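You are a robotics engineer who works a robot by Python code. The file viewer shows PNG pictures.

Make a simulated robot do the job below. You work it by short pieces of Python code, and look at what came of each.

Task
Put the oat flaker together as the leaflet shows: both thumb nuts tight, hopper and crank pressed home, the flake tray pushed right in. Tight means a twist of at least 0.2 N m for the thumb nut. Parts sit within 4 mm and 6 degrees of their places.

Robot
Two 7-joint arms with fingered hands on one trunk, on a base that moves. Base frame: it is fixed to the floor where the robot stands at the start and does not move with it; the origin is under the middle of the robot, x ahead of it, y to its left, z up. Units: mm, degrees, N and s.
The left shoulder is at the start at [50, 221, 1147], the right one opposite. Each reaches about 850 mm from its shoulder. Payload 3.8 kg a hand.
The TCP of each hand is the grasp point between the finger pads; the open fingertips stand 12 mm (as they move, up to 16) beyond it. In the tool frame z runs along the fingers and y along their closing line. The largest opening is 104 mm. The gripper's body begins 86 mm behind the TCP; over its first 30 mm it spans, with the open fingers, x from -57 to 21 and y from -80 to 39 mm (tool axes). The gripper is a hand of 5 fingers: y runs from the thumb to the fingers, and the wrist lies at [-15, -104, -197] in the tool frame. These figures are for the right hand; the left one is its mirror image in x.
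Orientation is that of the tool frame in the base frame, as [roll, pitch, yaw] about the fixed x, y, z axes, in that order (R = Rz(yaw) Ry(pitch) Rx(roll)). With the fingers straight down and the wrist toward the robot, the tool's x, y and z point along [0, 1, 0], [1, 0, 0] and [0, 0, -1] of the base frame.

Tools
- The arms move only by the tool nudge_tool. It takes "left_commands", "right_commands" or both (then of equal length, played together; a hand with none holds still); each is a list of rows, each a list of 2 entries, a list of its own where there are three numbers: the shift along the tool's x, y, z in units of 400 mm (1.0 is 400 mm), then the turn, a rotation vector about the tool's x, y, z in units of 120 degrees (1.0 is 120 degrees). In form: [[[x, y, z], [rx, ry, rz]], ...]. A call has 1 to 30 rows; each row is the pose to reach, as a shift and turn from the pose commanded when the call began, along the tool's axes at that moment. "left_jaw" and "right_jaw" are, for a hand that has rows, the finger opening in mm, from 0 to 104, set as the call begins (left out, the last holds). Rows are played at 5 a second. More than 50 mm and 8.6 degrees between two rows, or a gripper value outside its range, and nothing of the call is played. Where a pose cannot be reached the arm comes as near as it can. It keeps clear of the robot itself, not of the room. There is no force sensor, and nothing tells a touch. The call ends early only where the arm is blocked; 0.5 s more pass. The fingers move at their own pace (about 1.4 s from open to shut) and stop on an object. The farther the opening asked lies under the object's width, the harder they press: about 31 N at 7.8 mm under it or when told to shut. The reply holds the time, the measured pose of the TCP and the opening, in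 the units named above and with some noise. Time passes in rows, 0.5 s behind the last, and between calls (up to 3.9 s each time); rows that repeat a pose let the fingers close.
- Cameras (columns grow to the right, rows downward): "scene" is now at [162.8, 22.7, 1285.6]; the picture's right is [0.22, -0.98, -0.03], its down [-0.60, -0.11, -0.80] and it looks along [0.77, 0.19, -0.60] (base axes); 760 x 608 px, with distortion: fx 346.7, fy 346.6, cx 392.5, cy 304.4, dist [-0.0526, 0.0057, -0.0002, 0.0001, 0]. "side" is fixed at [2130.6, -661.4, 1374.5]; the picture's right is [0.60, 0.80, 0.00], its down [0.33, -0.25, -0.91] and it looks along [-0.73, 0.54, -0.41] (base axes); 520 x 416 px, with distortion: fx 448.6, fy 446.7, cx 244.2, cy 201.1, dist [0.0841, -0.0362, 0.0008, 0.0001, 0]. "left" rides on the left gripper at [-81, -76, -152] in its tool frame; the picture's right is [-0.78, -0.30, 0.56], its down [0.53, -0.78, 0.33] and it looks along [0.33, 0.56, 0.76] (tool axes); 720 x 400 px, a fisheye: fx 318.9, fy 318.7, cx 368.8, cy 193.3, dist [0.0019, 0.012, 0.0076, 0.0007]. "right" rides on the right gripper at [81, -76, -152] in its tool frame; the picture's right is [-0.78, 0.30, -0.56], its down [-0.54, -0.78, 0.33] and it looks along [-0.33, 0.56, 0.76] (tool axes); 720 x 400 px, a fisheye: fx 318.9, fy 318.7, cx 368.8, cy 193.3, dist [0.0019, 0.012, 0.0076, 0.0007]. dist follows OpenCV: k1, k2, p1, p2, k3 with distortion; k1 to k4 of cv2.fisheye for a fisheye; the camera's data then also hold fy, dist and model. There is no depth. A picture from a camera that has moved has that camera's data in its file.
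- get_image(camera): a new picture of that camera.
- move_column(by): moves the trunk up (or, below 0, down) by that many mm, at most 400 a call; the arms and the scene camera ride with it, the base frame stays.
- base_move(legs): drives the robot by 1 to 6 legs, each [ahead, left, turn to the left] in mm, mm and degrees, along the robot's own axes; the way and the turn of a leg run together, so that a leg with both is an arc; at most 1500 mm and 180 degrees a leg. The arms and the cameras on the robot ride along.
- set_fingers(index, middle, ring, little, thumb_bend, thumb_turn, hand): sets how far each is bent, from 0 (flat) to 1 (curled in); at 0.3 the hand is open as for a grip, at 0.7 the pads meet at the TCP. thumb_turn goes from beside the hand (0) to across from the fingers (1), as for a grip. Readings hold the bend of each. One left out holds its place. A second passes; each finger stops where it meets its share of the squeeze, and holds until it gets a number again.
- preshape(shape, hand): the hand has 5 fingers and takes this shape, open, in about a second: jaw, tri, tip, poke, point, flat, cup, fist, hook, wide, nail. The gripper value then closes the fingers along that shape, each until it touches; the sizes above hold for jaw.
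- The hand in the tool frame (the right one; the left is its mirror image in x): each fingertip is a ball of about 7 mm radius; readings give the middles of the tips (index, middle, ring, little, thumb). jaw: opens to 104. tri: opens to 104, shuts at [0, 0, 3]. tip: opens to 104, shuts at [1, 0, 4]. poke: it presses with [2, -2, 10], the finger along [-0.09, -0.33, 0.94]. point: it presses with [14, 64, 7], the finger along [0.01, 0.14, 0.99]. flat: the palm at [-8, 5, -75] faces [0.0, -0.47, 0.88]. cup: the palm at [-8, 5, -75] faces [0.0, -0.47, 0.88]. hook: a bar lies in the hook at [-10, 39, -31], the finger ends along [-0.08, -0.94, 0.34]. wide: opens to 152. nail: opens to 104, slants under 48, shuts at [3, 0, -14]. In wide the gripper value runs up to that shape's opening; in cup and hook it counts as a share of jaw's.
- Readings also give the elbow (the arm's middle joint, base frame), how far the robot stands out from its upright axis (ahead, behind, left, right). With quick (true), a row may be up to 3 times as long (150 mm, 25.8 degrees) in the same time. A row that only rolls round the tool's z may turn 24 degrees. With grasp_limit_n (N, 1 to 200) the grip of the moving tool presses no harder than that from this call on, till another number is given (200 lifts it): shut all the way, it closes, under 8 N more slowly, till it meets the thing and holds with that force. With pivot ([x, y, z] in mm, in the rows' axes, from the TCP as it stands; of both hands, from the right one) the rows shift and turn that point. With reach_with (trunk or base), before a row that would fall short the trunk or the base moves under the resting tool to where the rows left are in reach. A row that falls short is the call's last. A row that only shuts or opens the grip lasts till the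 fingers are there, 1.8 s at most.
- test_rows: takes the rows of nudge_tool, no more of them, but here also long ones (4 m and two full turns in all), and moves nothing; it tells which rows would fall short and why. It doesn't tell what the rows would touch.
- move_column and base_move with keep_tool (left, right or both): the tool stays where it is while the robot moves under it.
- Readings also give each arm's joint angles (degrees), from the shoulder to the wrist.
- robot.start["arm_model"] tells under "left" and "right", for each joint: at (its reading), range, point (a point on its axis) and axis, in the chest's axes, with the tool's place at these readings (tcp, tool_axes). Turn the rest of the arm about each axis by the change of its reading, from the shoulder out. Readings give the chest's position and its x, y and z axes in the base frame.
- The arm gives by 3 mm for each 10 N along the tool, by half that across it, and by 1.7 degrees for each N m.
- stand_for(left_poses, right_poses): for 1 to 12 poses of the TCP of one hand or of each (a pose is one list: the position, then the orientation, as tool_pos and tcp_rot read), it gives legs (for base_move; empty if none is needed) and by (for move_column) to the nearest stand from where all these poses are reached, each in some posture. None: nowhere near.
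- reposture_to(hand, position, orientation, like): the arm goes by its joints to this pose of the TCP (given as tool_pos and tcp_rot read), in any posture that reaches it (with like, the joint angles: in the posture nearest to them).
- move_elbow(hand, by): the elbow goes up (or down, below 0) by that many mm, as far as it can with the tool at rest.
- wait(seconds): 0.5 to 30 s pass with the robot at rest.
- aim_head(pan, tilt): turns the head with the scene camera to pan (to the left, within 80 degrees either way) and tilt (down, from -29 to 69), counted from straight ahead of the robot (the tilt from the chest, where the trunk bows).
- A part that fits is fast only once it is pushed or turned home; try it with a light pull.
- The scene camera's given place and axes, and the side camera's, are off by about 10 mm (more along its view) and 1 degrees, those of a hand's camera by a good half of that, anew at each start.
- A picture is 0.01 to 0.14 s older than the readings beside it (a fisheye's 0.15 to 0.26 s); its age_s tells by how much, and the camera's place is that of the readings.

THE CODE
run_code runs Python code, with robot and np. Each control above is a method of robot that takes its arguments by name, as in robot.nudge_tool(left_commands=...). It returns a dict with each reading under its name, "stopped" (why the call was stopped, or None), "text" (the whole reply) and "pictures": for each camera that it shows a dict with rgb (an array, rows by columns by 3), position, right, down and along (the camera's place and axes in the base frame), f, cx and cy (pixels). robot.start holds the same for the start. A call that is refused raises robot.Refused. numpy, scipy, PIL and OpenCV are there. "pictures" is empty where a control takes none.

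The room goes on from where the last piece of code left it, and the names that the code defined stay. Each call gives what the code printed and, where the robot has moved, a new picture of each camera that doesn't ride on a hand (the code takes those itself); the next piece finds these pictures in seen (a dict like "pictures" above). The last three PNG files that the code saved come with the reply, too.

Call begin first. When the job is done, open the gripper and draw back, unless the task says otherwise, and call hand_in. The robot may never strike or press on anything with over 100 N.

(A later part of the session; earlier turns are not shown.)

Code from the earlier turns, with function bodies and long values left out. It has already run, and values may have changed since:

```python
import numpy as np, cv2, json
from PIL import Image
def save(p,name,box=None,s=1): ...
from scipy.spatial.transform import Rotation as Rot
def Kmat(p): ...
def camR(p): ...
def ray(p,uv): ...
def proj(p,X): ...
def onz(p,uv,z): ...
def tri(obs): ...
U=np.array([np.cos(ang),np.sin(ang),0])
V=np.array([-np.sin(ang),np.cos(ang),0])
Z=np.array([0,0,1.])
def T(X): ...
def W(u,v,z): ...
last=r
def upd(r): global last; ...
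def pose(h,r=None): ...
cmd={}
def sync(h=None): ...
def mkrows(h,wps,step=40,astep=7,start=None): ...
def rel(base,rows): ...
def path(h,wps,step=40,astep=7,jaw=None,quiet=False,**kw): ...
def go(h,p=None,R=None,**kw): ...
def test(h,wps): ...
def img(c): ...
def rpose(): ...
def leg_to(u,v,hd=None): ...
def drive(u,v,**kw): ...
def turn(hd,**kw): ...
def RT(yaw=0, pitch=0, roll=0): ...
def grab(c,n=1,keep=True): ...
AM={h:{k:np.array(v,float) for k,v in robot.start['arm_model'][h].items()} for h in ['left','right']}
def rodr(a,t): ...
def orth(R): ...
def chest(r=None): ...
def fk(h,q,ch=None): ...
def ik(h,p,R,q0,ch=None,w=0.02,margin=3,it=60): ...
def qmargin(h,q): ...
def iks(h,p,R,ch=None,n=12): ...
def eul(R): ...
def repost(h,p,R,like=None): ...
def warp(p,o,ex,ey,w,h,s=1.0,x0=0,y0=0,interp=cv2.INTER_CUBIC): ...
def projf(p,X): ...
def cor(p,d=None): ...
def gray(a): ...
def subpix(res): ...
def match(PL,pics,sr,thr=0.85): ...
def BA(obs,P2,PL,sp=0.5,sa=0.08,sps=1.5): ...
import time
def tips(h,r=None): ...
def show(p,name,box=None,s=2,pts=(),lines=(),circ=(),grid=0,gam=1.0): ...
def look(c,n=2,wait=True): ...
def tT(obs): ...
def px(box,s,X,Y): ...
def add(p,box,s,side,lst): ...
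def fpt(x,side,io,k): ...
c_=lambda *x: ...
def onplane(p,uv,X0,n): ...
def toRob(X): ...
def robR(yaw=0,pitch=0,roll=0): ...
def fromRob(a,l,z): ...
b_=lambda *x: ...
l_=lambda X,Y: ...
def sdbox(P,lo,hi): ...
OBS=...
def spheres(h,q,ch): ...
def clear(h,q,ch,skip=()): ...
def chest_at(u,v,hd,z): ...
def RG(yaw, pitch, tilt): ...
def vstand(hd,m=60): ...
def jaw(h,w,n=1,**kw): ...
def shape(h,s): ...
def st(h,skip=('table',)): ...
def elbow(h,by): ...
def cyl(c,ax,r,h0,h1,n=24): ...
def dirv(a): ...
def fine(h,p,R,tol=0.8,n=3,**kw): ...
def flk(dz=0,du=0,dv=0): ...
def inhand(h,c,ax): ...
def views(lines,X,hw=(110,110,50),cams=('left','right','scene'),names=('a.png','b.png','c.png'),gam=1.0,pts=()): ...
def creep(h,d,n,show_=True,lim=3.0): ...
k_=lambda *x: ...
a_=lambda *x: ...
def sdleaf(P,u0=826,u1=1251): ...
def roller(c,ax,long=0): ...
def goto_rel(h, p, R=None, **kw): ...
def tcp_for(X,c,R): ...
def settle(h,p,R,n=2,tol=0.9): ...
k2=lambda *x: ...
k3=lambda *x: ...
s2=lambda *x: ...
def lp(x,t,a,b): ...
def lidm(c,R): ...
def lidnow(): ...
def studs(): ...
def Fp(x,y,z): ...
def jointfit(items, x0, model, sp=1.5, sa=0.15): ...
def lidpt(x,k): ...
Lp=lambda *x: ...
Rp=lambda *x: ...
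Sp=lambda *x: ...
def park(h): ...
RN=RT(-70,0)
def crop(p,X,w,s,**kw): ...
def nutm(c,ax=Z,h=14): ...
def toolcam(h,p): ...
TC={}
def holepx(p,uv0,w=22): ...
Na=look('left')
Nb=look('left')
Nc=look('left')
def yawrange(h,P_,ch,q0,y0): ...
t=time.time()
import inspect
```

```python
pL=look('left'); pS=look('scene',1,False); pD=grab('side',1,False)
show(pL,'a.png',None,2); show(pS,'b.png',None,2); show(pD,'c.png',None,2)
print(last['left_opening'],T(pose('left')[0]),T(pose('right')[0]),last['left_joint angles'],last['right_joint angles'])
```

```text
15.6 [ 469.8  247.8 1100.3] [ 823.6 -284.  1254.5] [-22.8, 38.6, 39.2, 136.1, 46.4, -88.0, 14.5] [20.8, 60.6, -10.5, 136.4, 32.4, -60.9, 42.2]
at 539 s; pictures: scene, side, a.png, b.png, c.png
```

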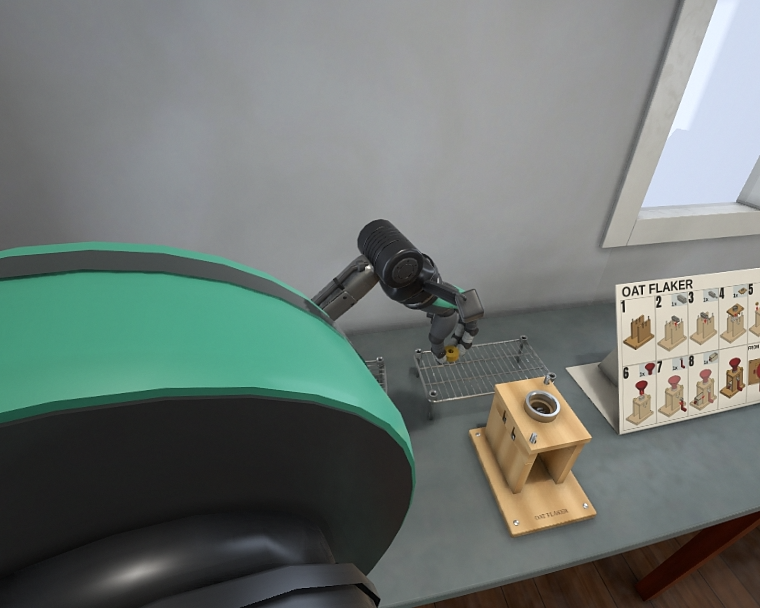

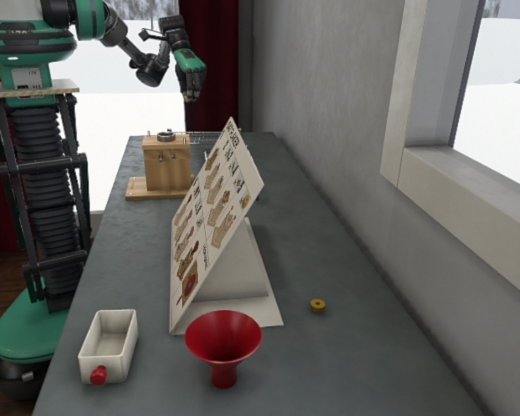

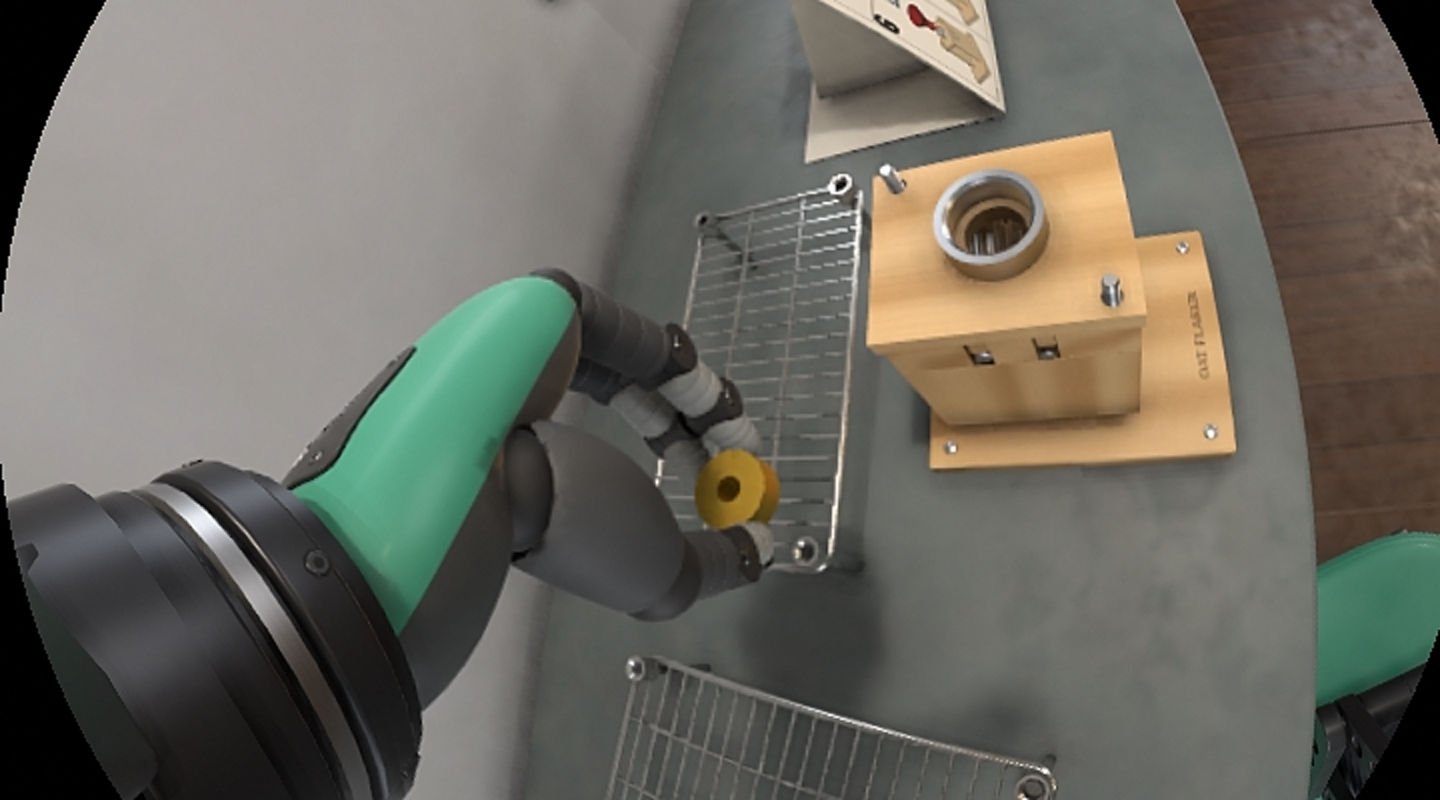

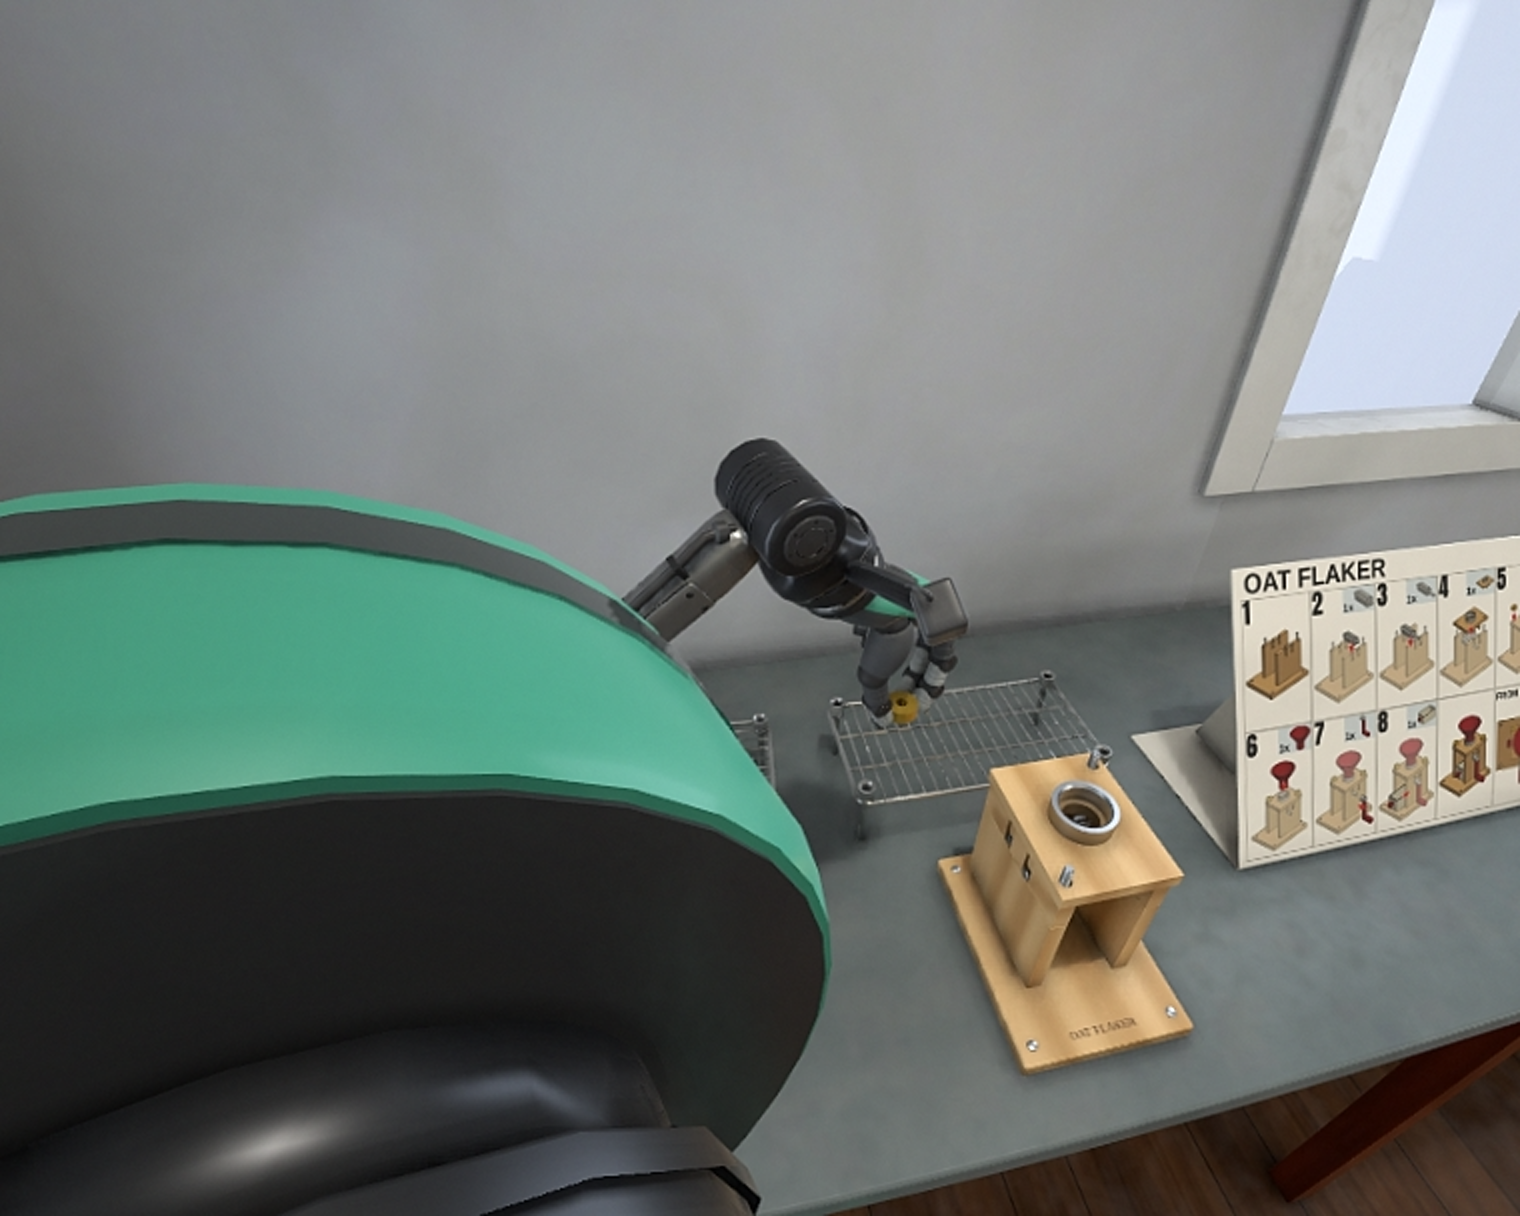

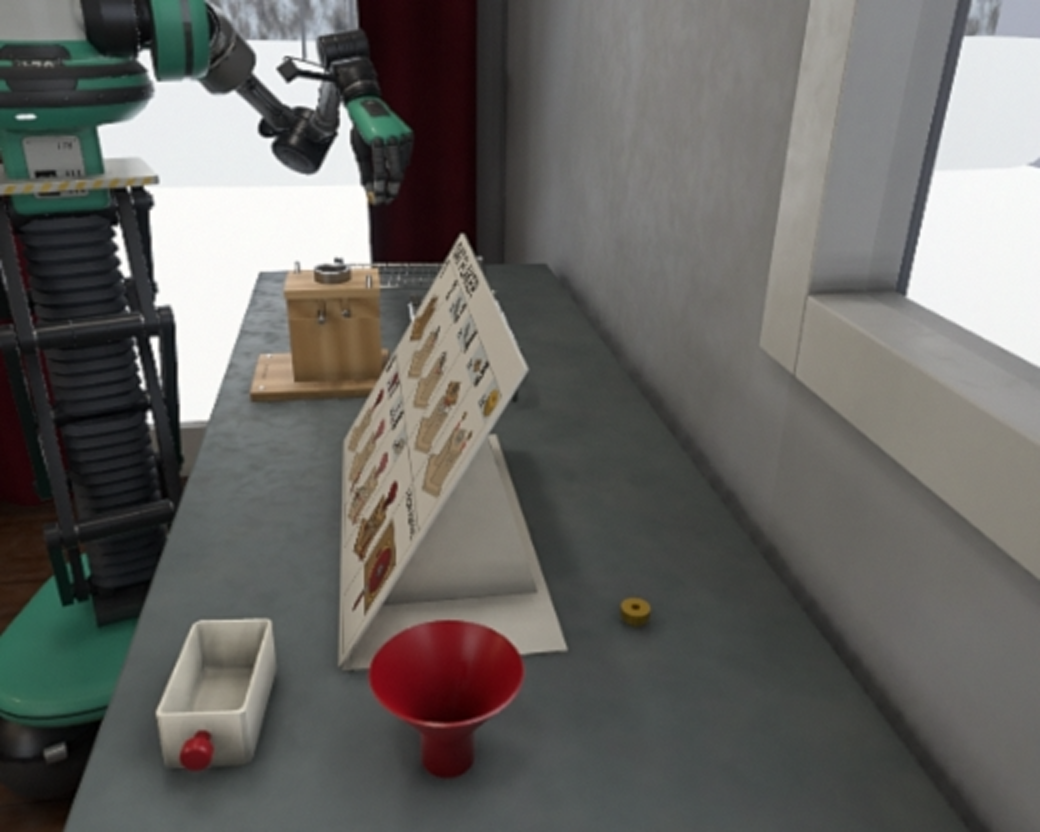

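```python
q=np.array(last['left_joint angles'])
P0=W(470,230,1100); R0=RT(-60,0)
for (u,v,hd) in [(296,-248,-70),(340,-300,-70),(400,-360,-70),(400,-360,-50),(400,-360,-30),(400,-360,-15),(400,-360,0),(550,-350,0),(700,-350,0)]:
    ch=chest_at(u,v,hd,1335)
    q,er=ik('left',P0,R0,q,ch)
    print(u,v,hd,q.round(),round(er,1),clear('left',q,ch,('table',)))
print(last['stands out'])
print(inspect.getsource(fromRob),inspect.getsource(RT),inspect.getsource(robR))
```

```text
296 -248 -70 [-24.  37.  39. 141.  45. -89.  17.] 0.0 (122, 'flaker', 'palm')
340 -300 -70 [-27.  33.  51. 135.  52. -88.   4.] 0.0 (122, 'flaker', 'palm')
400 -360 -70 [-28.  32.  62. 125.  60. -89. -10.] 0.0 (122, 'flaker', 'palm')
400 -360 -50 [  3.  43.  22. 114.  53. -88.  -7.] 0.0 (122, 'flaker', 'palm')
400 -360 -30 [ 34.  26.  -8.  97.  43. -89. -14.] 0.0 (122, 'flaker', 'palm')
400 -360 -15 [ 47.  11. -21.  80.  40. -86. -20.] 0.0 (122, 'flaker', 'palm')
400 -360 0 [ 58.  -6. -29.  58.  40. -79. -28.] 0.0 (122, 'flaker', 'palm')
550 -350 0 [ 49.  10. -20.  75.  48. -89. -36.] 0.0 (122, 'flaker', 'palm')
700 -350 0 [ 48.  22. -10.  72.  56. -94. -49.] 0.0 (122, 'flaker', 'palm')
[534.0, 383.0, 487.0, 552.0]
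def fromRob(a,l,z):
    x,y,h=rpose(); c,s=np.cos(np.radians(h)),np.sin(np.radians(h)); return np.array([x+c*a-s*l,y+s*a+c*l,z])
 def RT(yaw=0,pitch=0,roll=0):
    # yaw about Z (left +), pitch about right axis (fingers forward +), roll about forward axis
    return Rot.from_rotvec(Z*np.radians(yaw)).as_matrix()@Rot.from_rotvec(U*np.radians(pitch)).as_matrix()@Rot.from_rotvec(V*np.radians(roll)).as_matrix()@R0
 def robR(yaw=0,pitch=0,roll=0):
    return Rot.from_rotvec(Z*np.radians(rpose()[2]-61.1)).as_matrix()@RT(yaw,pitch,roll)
at 539 s; pictures: none, as the robot has not moved
```

```python
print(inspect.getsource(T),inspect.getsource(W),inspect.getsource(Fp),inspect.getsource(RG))
R0=Rot.from_rotvec(Z*np.radians(60)).as_matrix()@R0
print(R0.round(3),U,V)
import types
def gl(f):
    s=set(f.__code__.co_names)
    for c in f.__code__.co_consts:
        if isinstance(c,types.CodeType): s|=set(c.co_names)
    return s
used={}
for n,f in list(globals().items()):
    if isinstance(f,types.FunctionType) and f.__module__==go.__module__:
        for g in gl(f):
            if g in globals() and not callable(globals()[g]) and not isinstance(globals()[g],types.ModuleType): used.setdefault(g,[]).append(n)
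print({k:v[:4] for k,v in used.items()})
print(np.degrees(Rot.from_matrix(RT(-60,0).T@pose('left')[1]).magnitude()), T(pose('left')[0]))
```

```text
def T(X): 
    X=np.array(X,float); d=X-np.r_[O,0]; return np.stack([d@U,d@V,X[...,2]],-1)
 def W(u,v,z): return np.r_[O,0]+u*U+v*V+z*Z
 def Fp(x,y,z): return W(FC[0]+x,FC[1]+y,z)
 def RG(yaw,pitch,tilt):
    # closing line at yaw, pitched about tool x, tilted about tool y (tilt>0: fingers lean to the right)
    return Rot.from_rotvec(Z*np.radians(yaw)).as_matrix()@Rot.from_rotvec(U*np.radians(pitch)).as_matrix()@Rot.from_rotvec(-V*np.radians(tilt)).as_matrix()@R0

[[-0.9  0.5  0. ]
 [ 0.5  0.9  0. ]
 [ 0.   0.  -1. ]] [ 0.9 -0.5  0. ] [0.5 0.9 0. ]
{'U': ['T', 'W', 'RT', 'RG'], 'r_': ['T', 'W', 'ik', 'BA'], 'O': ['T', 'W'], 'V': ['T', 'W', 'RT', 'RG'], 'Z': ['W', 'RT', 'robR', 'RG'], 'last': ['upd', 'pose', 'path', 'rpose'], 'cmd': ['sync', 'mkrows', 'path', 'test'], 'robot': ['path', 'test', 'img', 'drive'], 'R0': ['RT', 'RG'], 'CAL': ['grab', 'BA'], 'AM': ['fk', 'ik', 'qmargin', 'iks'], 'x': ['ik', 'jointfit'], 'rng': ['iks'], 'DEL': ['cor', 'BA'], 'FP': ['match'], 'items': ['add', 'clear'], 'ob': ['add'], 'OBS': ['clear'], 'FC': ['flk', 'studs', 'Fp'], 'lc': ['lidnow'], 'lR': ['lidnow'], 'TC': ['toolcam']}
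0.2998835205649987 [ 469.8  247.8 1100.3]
at 539 s; pictures: none, as the robot has not moved
```

```python
cmd['left']=(W(470,250,1100),RT(-60,0))
go('left',W(470,200,1100),RT(-60,0),step=15)
r=drive(420,-370,keep_tool='left'); print(r['stopped'],T(pose('left')[0]),last['left_opening'],last['left_joint angles'],T(pose('right')[0]))
r=turn(61.1,keep_tool='left'); print(r['stopped'],T(pose('left')[0]),last['left_opening'],last['left_joint angles'],T(pose('right')[0]))
upd(robot.aim_head(pan=0,tilt=35))
pL=look('left'); print(holepx(pL,(363.6,244.1))); show(pL,'a.png',None,2)
```

```text
left T [ 470.7  202.8 1100.7] err [2.  2.1 0.7] aerr 0.2 open 15.6 q [-24.7, 36.8, 35.8, 143.9, 42.4, -90.2, 20.1]
robot [ 418.6 -373.5] -9.0
None [ 472.   203.4 1100.3] 15.6 [-31.6, 28.9, 65.2, 127.8, 61.3, -88.8, -11.3] [ 948.1 -405.5 1254.4]
robot [ 415.6 -371.3] 60.6
None [ 475.5  202.8 1099.3] 15.6 [59.8, 4.6, -42.2, 65.6, 54.1, -75.5, -21.3] [ 633.   116.1 1253.4]
None
at 557 s; pictures: scene, side, a.png
```

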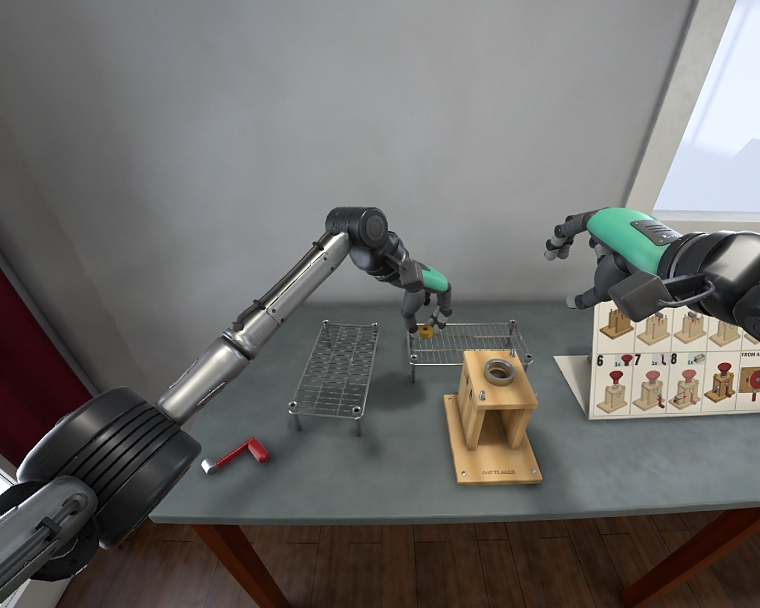

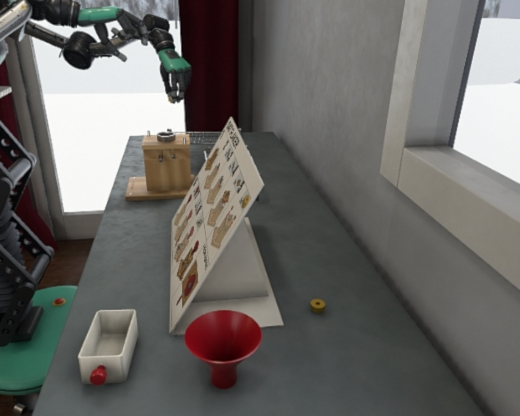

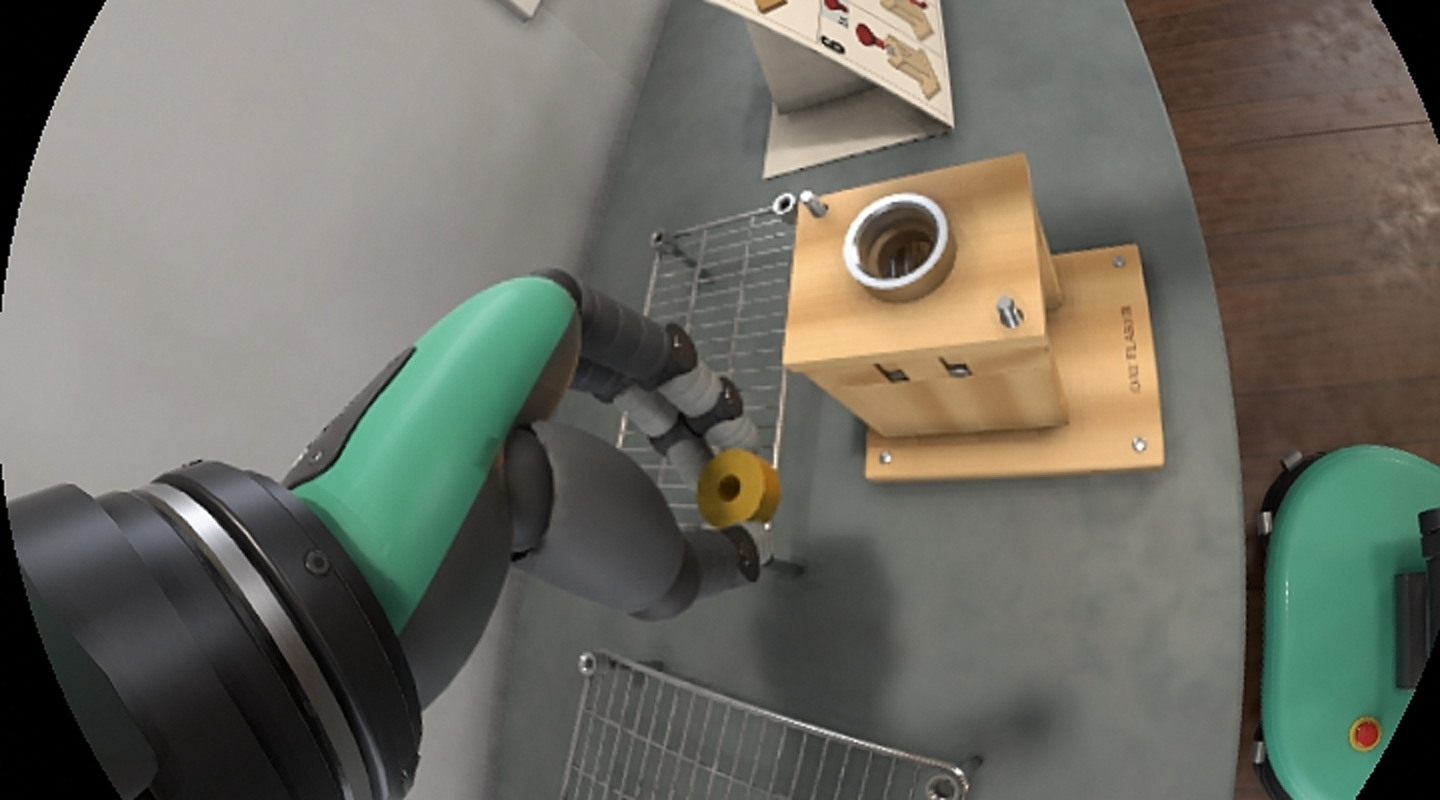

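```python
print(T(last['right_elbow']))
r=drive(700,-345,keep_tool='left'); print(r['stopped'],T(pose('left')[0]),last['left_opening'],last['left_joint angles'],T(pose('right')[0]))
S1=Fp(-40,-50,1026)
q=np.array(last['left_joint angles'])
for y in range(-60,70,20):
    q,er=ik('left',S1+Z*15,RT(y,0),q,chest()); print(y,q.round(),round(er,1),clear('left',q,chest(),('table','flaker')))
for y in range(40,-220,-20):
    q,er=ik('left',S1,RT(y,0),q,chest(),margin=5); print(y,q.round(),round(er,1),clear('left',q,chest(),('table','flaker')))
print(AM['left']['range'])
```

```text
[ 889.5 -284.8 1208.4]
robot [ 711.7 -345.3] 60.9
None [ 481.   201.3 1100.5] 14.9 [45.7, 36.8, -23.5, 81.7, 72.5, -85.9, -40.9] [ 924.3  144.  1253.9]
-60 [ 30.  37. -26. 103.  65. -78. -27.] 0.0 (171, 'rack1', 'palm')
-40 [ 25.  36. -25. 110.  49. -77.  -5.] 0.0 (171, 'rack1', 'palm')
-20 [ 22.  32. -25. 115.  31. -82.  16.] 0.0 (172, 'rack1', 'palm')
0 [ 22.  27. -27. 117.  15. -90.  35.] 0.0 (175, 'rack1', 'palm')
20 [  23.   20.  -30.  115.    1. -100.   51.] 0.0 (179, 'rack1', 'palm')
40 [  26.   14.  -32.  110.  -11. -111.   64.] 0.0 (184, 'rack2', 'palm')
60 [  21.   -9.  -20.  102.  -41. -112.   62.] 0.0 (185, 'rack2', 'palm')
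40 [  16.   -3.  -20.  109.  -30. -103.   48.] 0.0 (173, 'rack1', 'palm')
20 [ 13.   3. -18. 114. -16. -96.  33.] 0.0 (168, 'rack1', 'palm')
0 [ 13.   8. -15. 116.   1. -90.  17.] 0.0 (164, 'rack1', 'palm')
-20 [ 14.  13. -12. 114.  19. -87.  -0.] 0.0 (161, 'rack1', 'palm')
-40 [ 17.  16. -10. 110.  35. -87. -19.] 0.0 (160, 'rack1', 'palm')
-60 [ 22.  18. -10. 102.  49. -91. -38.] 0.0 (160, 'rack1', 'palm')
-80 [ 29.  19. -12.  92.  58. -98. -56.] 0.0 (162, 'rack1', 'palm')
-100 [  36.   18.  -16.   82.   64. -106.  -74.] 0.0 (166, 'rack1', 'palm')
-120 [  45.   20.  -27.   71.   73. -110.  -90.] 0.0 (171, 'rack1', 'palm')
-140 [  58.   24.  -49.   62.   87. -110. -106.] 0.0 (176, 'rack1', 'palm')
-160 [  71.   22.  -73.   54.  100. -110. -125.] 0.0 (180, 'rack1', 'palm')
-180 [  81.   18.  -93.   51.  108. -110. -144.] 0.0 (184, 'rack1', 'palm')
-200 [  86.   15. -104.   54.  108. -110. -161.] 0.0 (187, 'rack1', 'palm')
[[ -66.  170.]
 [ -23.  147.]
 [-147.  147.]
 [   2.  144.]
 [-164.  164.]
 [-115.  115.]
 [-172.  172.]]
at 563 s; pictures: scene, side
```

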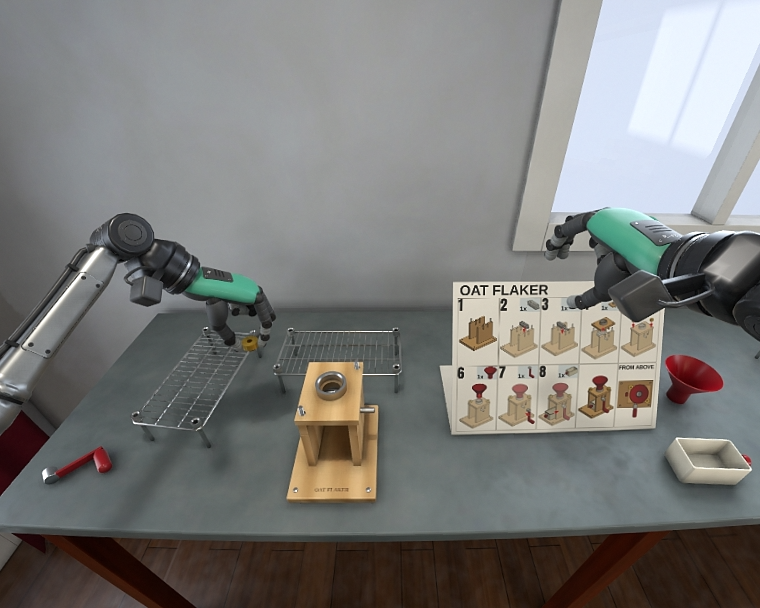

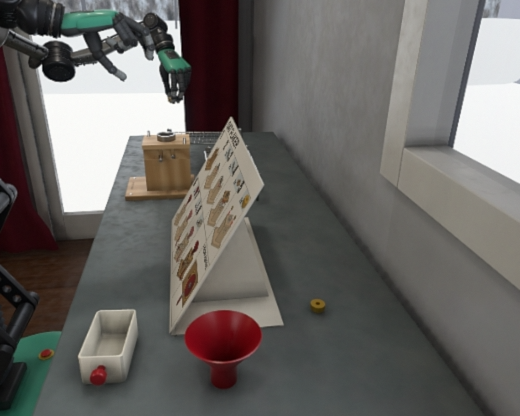

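```python
pL2=look('left',3); print(last['left_opening'],last['left_fingertips'],last['left_bend'])
a=show(pL,None,(330,205,410,285),6,grid=10); b=show(pL2,None,(330,205,410,285),6,grid=10)
Image.fromarray(np.hstack([a,b])).save('a.png')
pS=look('scene',3,False); show(pS,'b.png',(215,310,285,380),12,grid=10)
```

```text
14.9 [[-9.2, 16.0, 3.7], [7.9, 14.3, 4.4], [24.8, -4.2, -64.1], [36.9, -6.8, -70.0], [-0.3, -17.7, 3.5]] [0.63, 0.65, 1.0, 1.0, 0.64, 1.0]
at 564 s; pictures: scene, side, a.png, b.png
```

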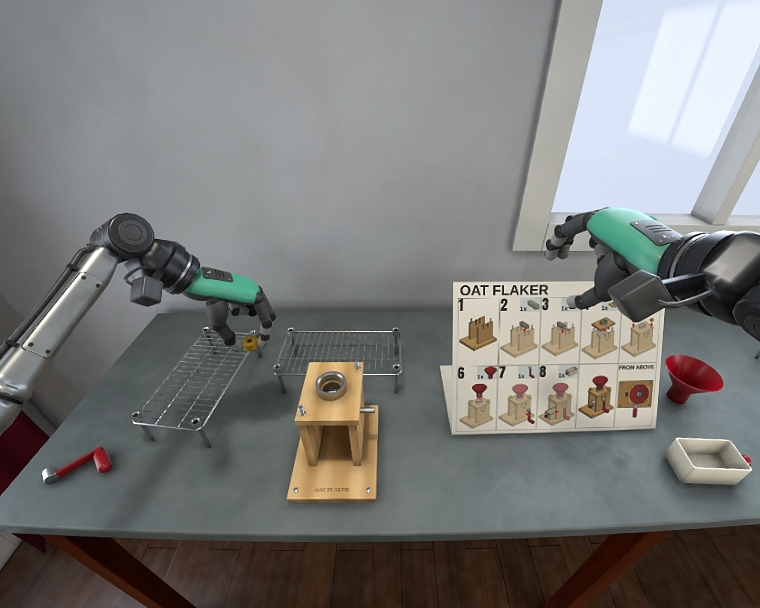

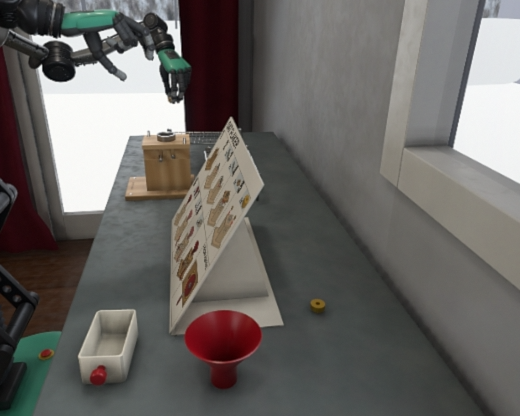

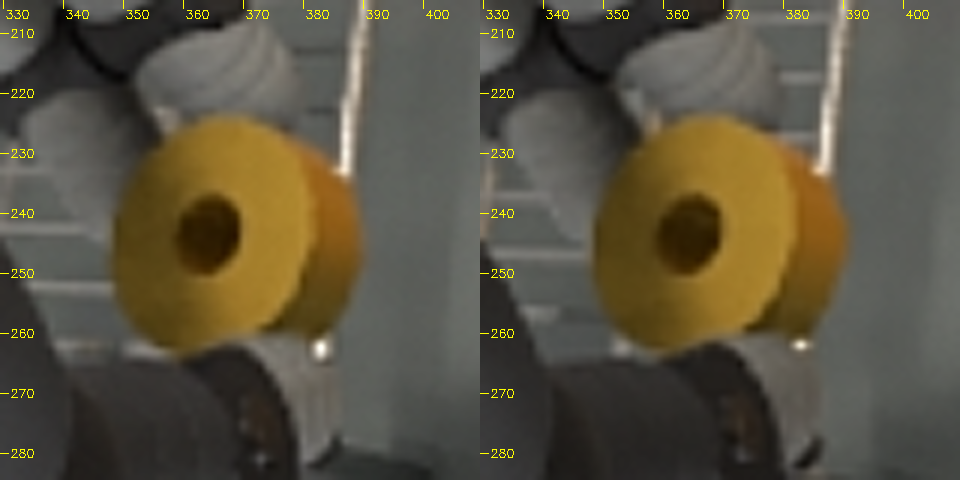

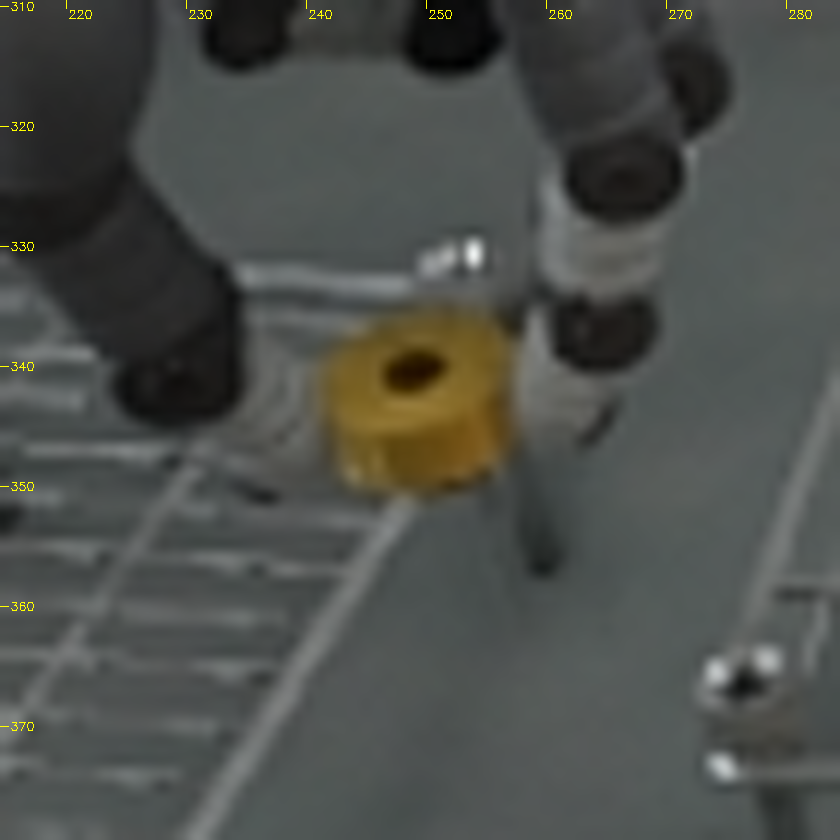

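```python
print(list(OBS.keys()))
def campose(h,p,R):
    base=dict(robot.start['pictures'][h]); base['position']=p+R@TC[h][0]; A=R@TC[h][1]; base['right'],base['down'],base['along']=A.T; return base
def obs_search(h,X,C,others=(),n=150,q0=None,ch=None,seed=0,minc=35):
    rg=np.random.default_rng(seed); res=[]
    ch=ch or chest(); q0=np.array(last[h+'_joint angles']) if q0 is None else q0
    d=(X-C)/np.linalg.norm(X-C); sg=-1 if h=='right' else 1
    OP=np.array([a[0] for a in others]) if len(others) else None; Or=np.array([a[1] for a in others]) if len(others) else None
    for i in range(n):
        ax=np.radians(rg.uniform(10,45))*sg; ay=np.radians(rg.uniform(-22,15))
        dc=np.array([np.sin(ax)*np.cos(ay),np.sin(ay),np.cos(ax)*np.cos(ay)]); dt=TC[h][1]@dc
        Ra=Rot.align_vectors([d],[dt])[0].as_matrix(); R=Rot.from_rotvec(d*rg.uniform(0,2*np.pi)).as_matrix()@Ra
        p=C-R@TC[h][0]
        if T(p)[2]<900: continue
        q,er=ik(h,p,R,q0,ch,margin=8,it=25)
        if er>1: continue
        c=clear(h,q,ch); s=spheres(h,q,ch); P_=np.array([a[0] for a in s]); r_1=np.array([a[1] for a in s])
        co=1e3 if OP is None else (np.linalg.norm(P_[:,None]-OP[None],axis=2)-r_1[:,None]-Or[None]).min()
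        res.append((min(c[0],co),np.abs(q-q0).max(),c,round(co),p,R,q,np.degrees([ax,ay])))
    res.sort(key=lambda a:-min(a[0],minc+25)+0.15*a[1])
    return res
oth=[]
q=np.array(last['left_joint angles'])
for y in (30,0,-30,-60,-90):
    q,er=ik('left',S1,RT(y,0),q,chest()); oth+=spheres('left',q,chest())
res=obs_search('right',S1,W(720,85,1045),oth,250)
for a in res[:8]: print(round(a[0]),round(a[1]),a[2],a[3],T(a[4]),'z',np.array([a[5][:,2]@U,a[5][:,2]@V,a[5][2,2]]),a[6].round(),a[7])
print(last['right_joint angles'])
```

```text
['leaf', 'gusset', 'wall', 'window', 'rack1', 'rack2', 'flaker', 'table', 'hopper']
42 51 (42, 'flaker', 'cam') 86 [538.2  28.9 978.3] z [-1.  -0.   0.2] [ 10.  10. -42.  89.  73. -43.  92.] [-31.5  -7.8]
41 52 (41, 'flaker', 'cam') 86 [539.   15.1 990.4] z [-0.9 -0.1  0.3] [ 11.  11. -43.  87.  84. -45.  80.] [-30.3 -14.9]
41 60 (41, 'flaker', 'cam') 87 [ 536.5    8.1 1012.1] z [-0.9 -0.1  0.4] [ 12.  12. -44.  88.  92. -45.  80.] [-28.3 -18.7]
42 67 (42, 'flaker', 'cam') 87 [ 528.9   34.1 1005.8] z [-0.9  0.1  0.3] [ 10.  10. -43.  92.  72. -42. 109.] [-28.2  -6.2]
42 70 (42, 'flaker', 'cam') 71 [ 526.2   30.1 1054.8] z [-0.8  0.   0.6] [ 12.  11. -47.  90. 102. -36.  85.] [-19.  -19.3]
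41 67 (41, 'flaker', 'cam') 88 [ 533.2   11.5 1025.7] z [-0.9  0.   0.4] [ 13.  14. -46.  94.  84. -45. 109.] [-32.3 -12. ]
39 56 (39, 'flaker', 'palm') 82 [ 523.4   55.1 1011.9] z [-0.9  0.1  0.4] [ 10.   8. -44.  89.  76. -33.  98.] [-20.5  -6.4]
41 71 (41, 'flaker', 'cam') 86 [549.5  11.8 966.1] z [-1.  -0.   0.1] [  8.   9. -40.  95.  59. -57. 113.] [-41.4  -0.4]
[20.9, 60.6, -10.5, 136.4, 32.4, -60.9, 42.2]
at 564 s; pictures: none, as the robot has not moved
```

```python
pO,RO,qO=res[0][4].copy(),res[0][5].copy(),res[0][6].copy()
pO=pO+U*10-V*8
print(RO.T@np.array([U,V,Z]).T)
def sim(h,wps,q0=None,ch=None,skip=(),others=None,every=3,start=None):
    q=np.array(last[h+'_joint angles']) if q0 is None else np.array(q0); ch=ch or chest()
    rows=mkrows(h,wps,30,7,start=start); worst=(1e9,)
    for i,(p,R) in enumerate(rows):
        q,er=ik(h,p,R,q,ch,margin=4,it=20); c=clear(h,q,ch,skip)
        co=''
        if others is not None:
            s=spheres(h,q,ch); co=round((np.linalg.norm(np.array([a[0] for a in s])[:,None]-np.array([a[0] for a in others])[None],axis=2)-np.array([a[1] for a in s])[:,None]-np.array([a[1] for a in others])[None]).min())
        if i%every==0 or i==len(rows)-1 or er>1: print(i,T(p).round(),q.round(),round(er,1),c,co,'elb',T(fk(h,q,ch)[2][3]).round())
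    return q
sync('right')
wps=[(W(700,20,1150),RO),(W(600,0,1040),RO),(pO,RO)]
sim('right',wps,others=spheres('left',np.array(last['left_joint angles']),chest()))
print(test('right',wps))
```

```text
[[ 0.   0.9  0.3]
 [-0.2  0.3 -0.9]
 [-1.  -0.   0.2]]
0 [ 913.  138. 1249.] [ 25.  58. -13. 136.  35. -66.  45.] 0.0 (242, 'gusset', 'palm') 332 elb [1176. -244. 1200.]
3 [ 881.  121. 1234.] [ 29.  51. -15. 134.  44. -77.  55.] 0.0 (237, 'leaf', 'palm') 332 elb [1155. -219. 1184.]
6 [ 849.  103. 1219.] [ 30.  45. -15. 131.  51. -84.  67.] 0.0 (230, 'leaf', 'palm') 332 elb [1134. -205. 1166.]
9 [ 817.   85. 1204.] [ 28.  39. -13. 129.  58. -87.  78.] 0.0 (225, 'leaf', 'palm') 332 elb [1113. -204. 1145.]
12 [ 785.   67. 1190.] [ 22.  34. -12. 127.  64. -87.  88.] 0.0 (223, 'leaf', 'palm') 317 elb [1090. -216. 1119.]
15 [ 753.   50. 1175.] [ 15.  28. -10. 126.  69. -85.  97.] 0.0 (183, 'flaker', 'palm') 295 elb [1064. -240. 1091.]
18 [ 721.   32. 1160.] [  7.  21. -10. 125.  72. -80. 105.] 0.0 (147, 'flaker', 'palm') 278 elb [1034. -275. 1067.]
21 [ 680.   16. 1128.] [ -1.  15. -14. 122.  72. -73. 106.] 0.0 (109, 'flaker', 'palm') 261 elb [1002. -313. 1051.]
24 [ 620.    4. 1062.] [ -4.  10. -23. 114.  65. -64.  99.] 0.0 (80, 'flaker', 'palm') 250 elb [ 972. -331. 1045.]
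27 [565.  14. 999.] [ -1.   3. -28.  98.  63. -57.  90.] 0.0 (66, 'table', 'palm') 248 elb [ 935. -318. 1043.]
28 [548.  21. 978.] [  0.   1. -29.  92.  63. -54.  86.] 0.0 (45, 'table', 'palm') 238 elb [ 921. -308. 1044.]
every row is in reach
right fingertips at the last pose, as now bent (base frame): [[891.0, -197.0, 955.0], [882.0, -211.0, 948.0], [927.0, -265.0, 964.0], [927.0, -279.0, 959.0], [890.0, -231.0, 1010.0]]
at 564 s; pictures: scene, side
```

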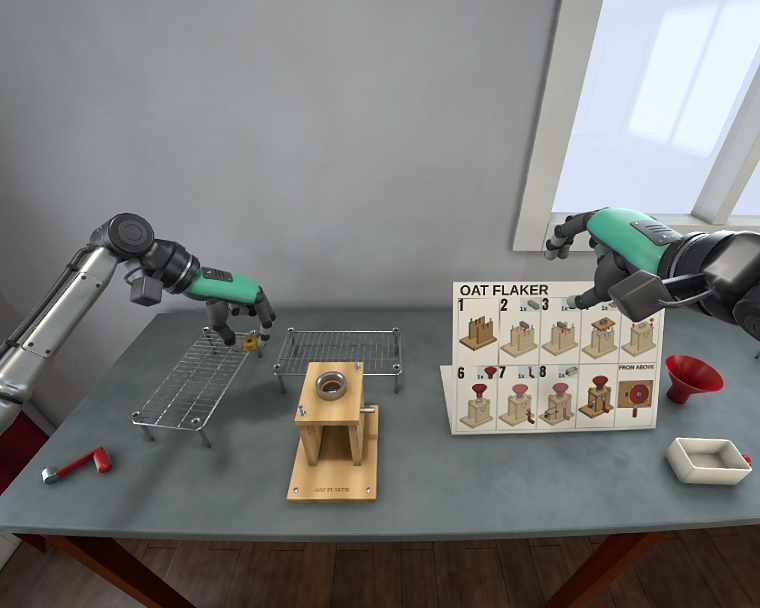

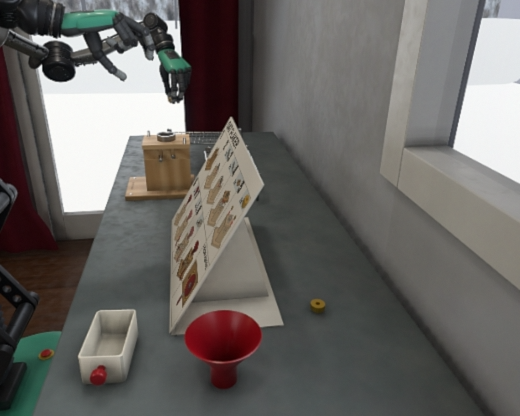

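```python
path('right',wps[:2]); st('right',())
go('right',pO,RO,step=20); st('right',())
sync('left')
path('left',[(W(520,160,1090),RT(-30,0)),(W(568.4,129.4,1075),RT(20,0))],step=15,astep=4); st('left')
pR=look('right',3); show(pR,'a.png',None,2,lines=studs())
pL=look('left',3,False); show(pL,'b.png',None,2,lines=studs()); print(last['left_opening'])
```

```text
right T [ 598.7   -4.5 1039.1] err [-3.4 -3.3 -0.9] aerr 0.4 open 48.6 q [-3.5, 12.2, -28.4, 110.5, 65.4, -57.3, 97.4]
  clear (86, 'flaker', 'palm') elbow [ 980.2 -325.6 1047.1] qm 33.5
right T [547.4  19.4 979.6] err [-1.4 -1.   1.3] aerr 0.4 open 48.6 q [7.3, 11.4, -41.0, 92.1, 72.4, -43.6, 91.6]
  clear (45, 'table', 'palm') elbow [ 972.7 -277.2 1050.2] qm 34.4
left T [ 570.2  131.4 1075. ] err [2.5 0.9 0. ] aerr 0.3 open 14.8 q [31.3, 25.6, -35.3, 116.4, 8.7, -104.6, 56.3]
  clear (73, 'flaker', 'palm') elbow [ 376.2 -170.  1116.5] qm 10.400000000000006
14.8
at 576 s; pictures: scene, side, a.png, b.png
```

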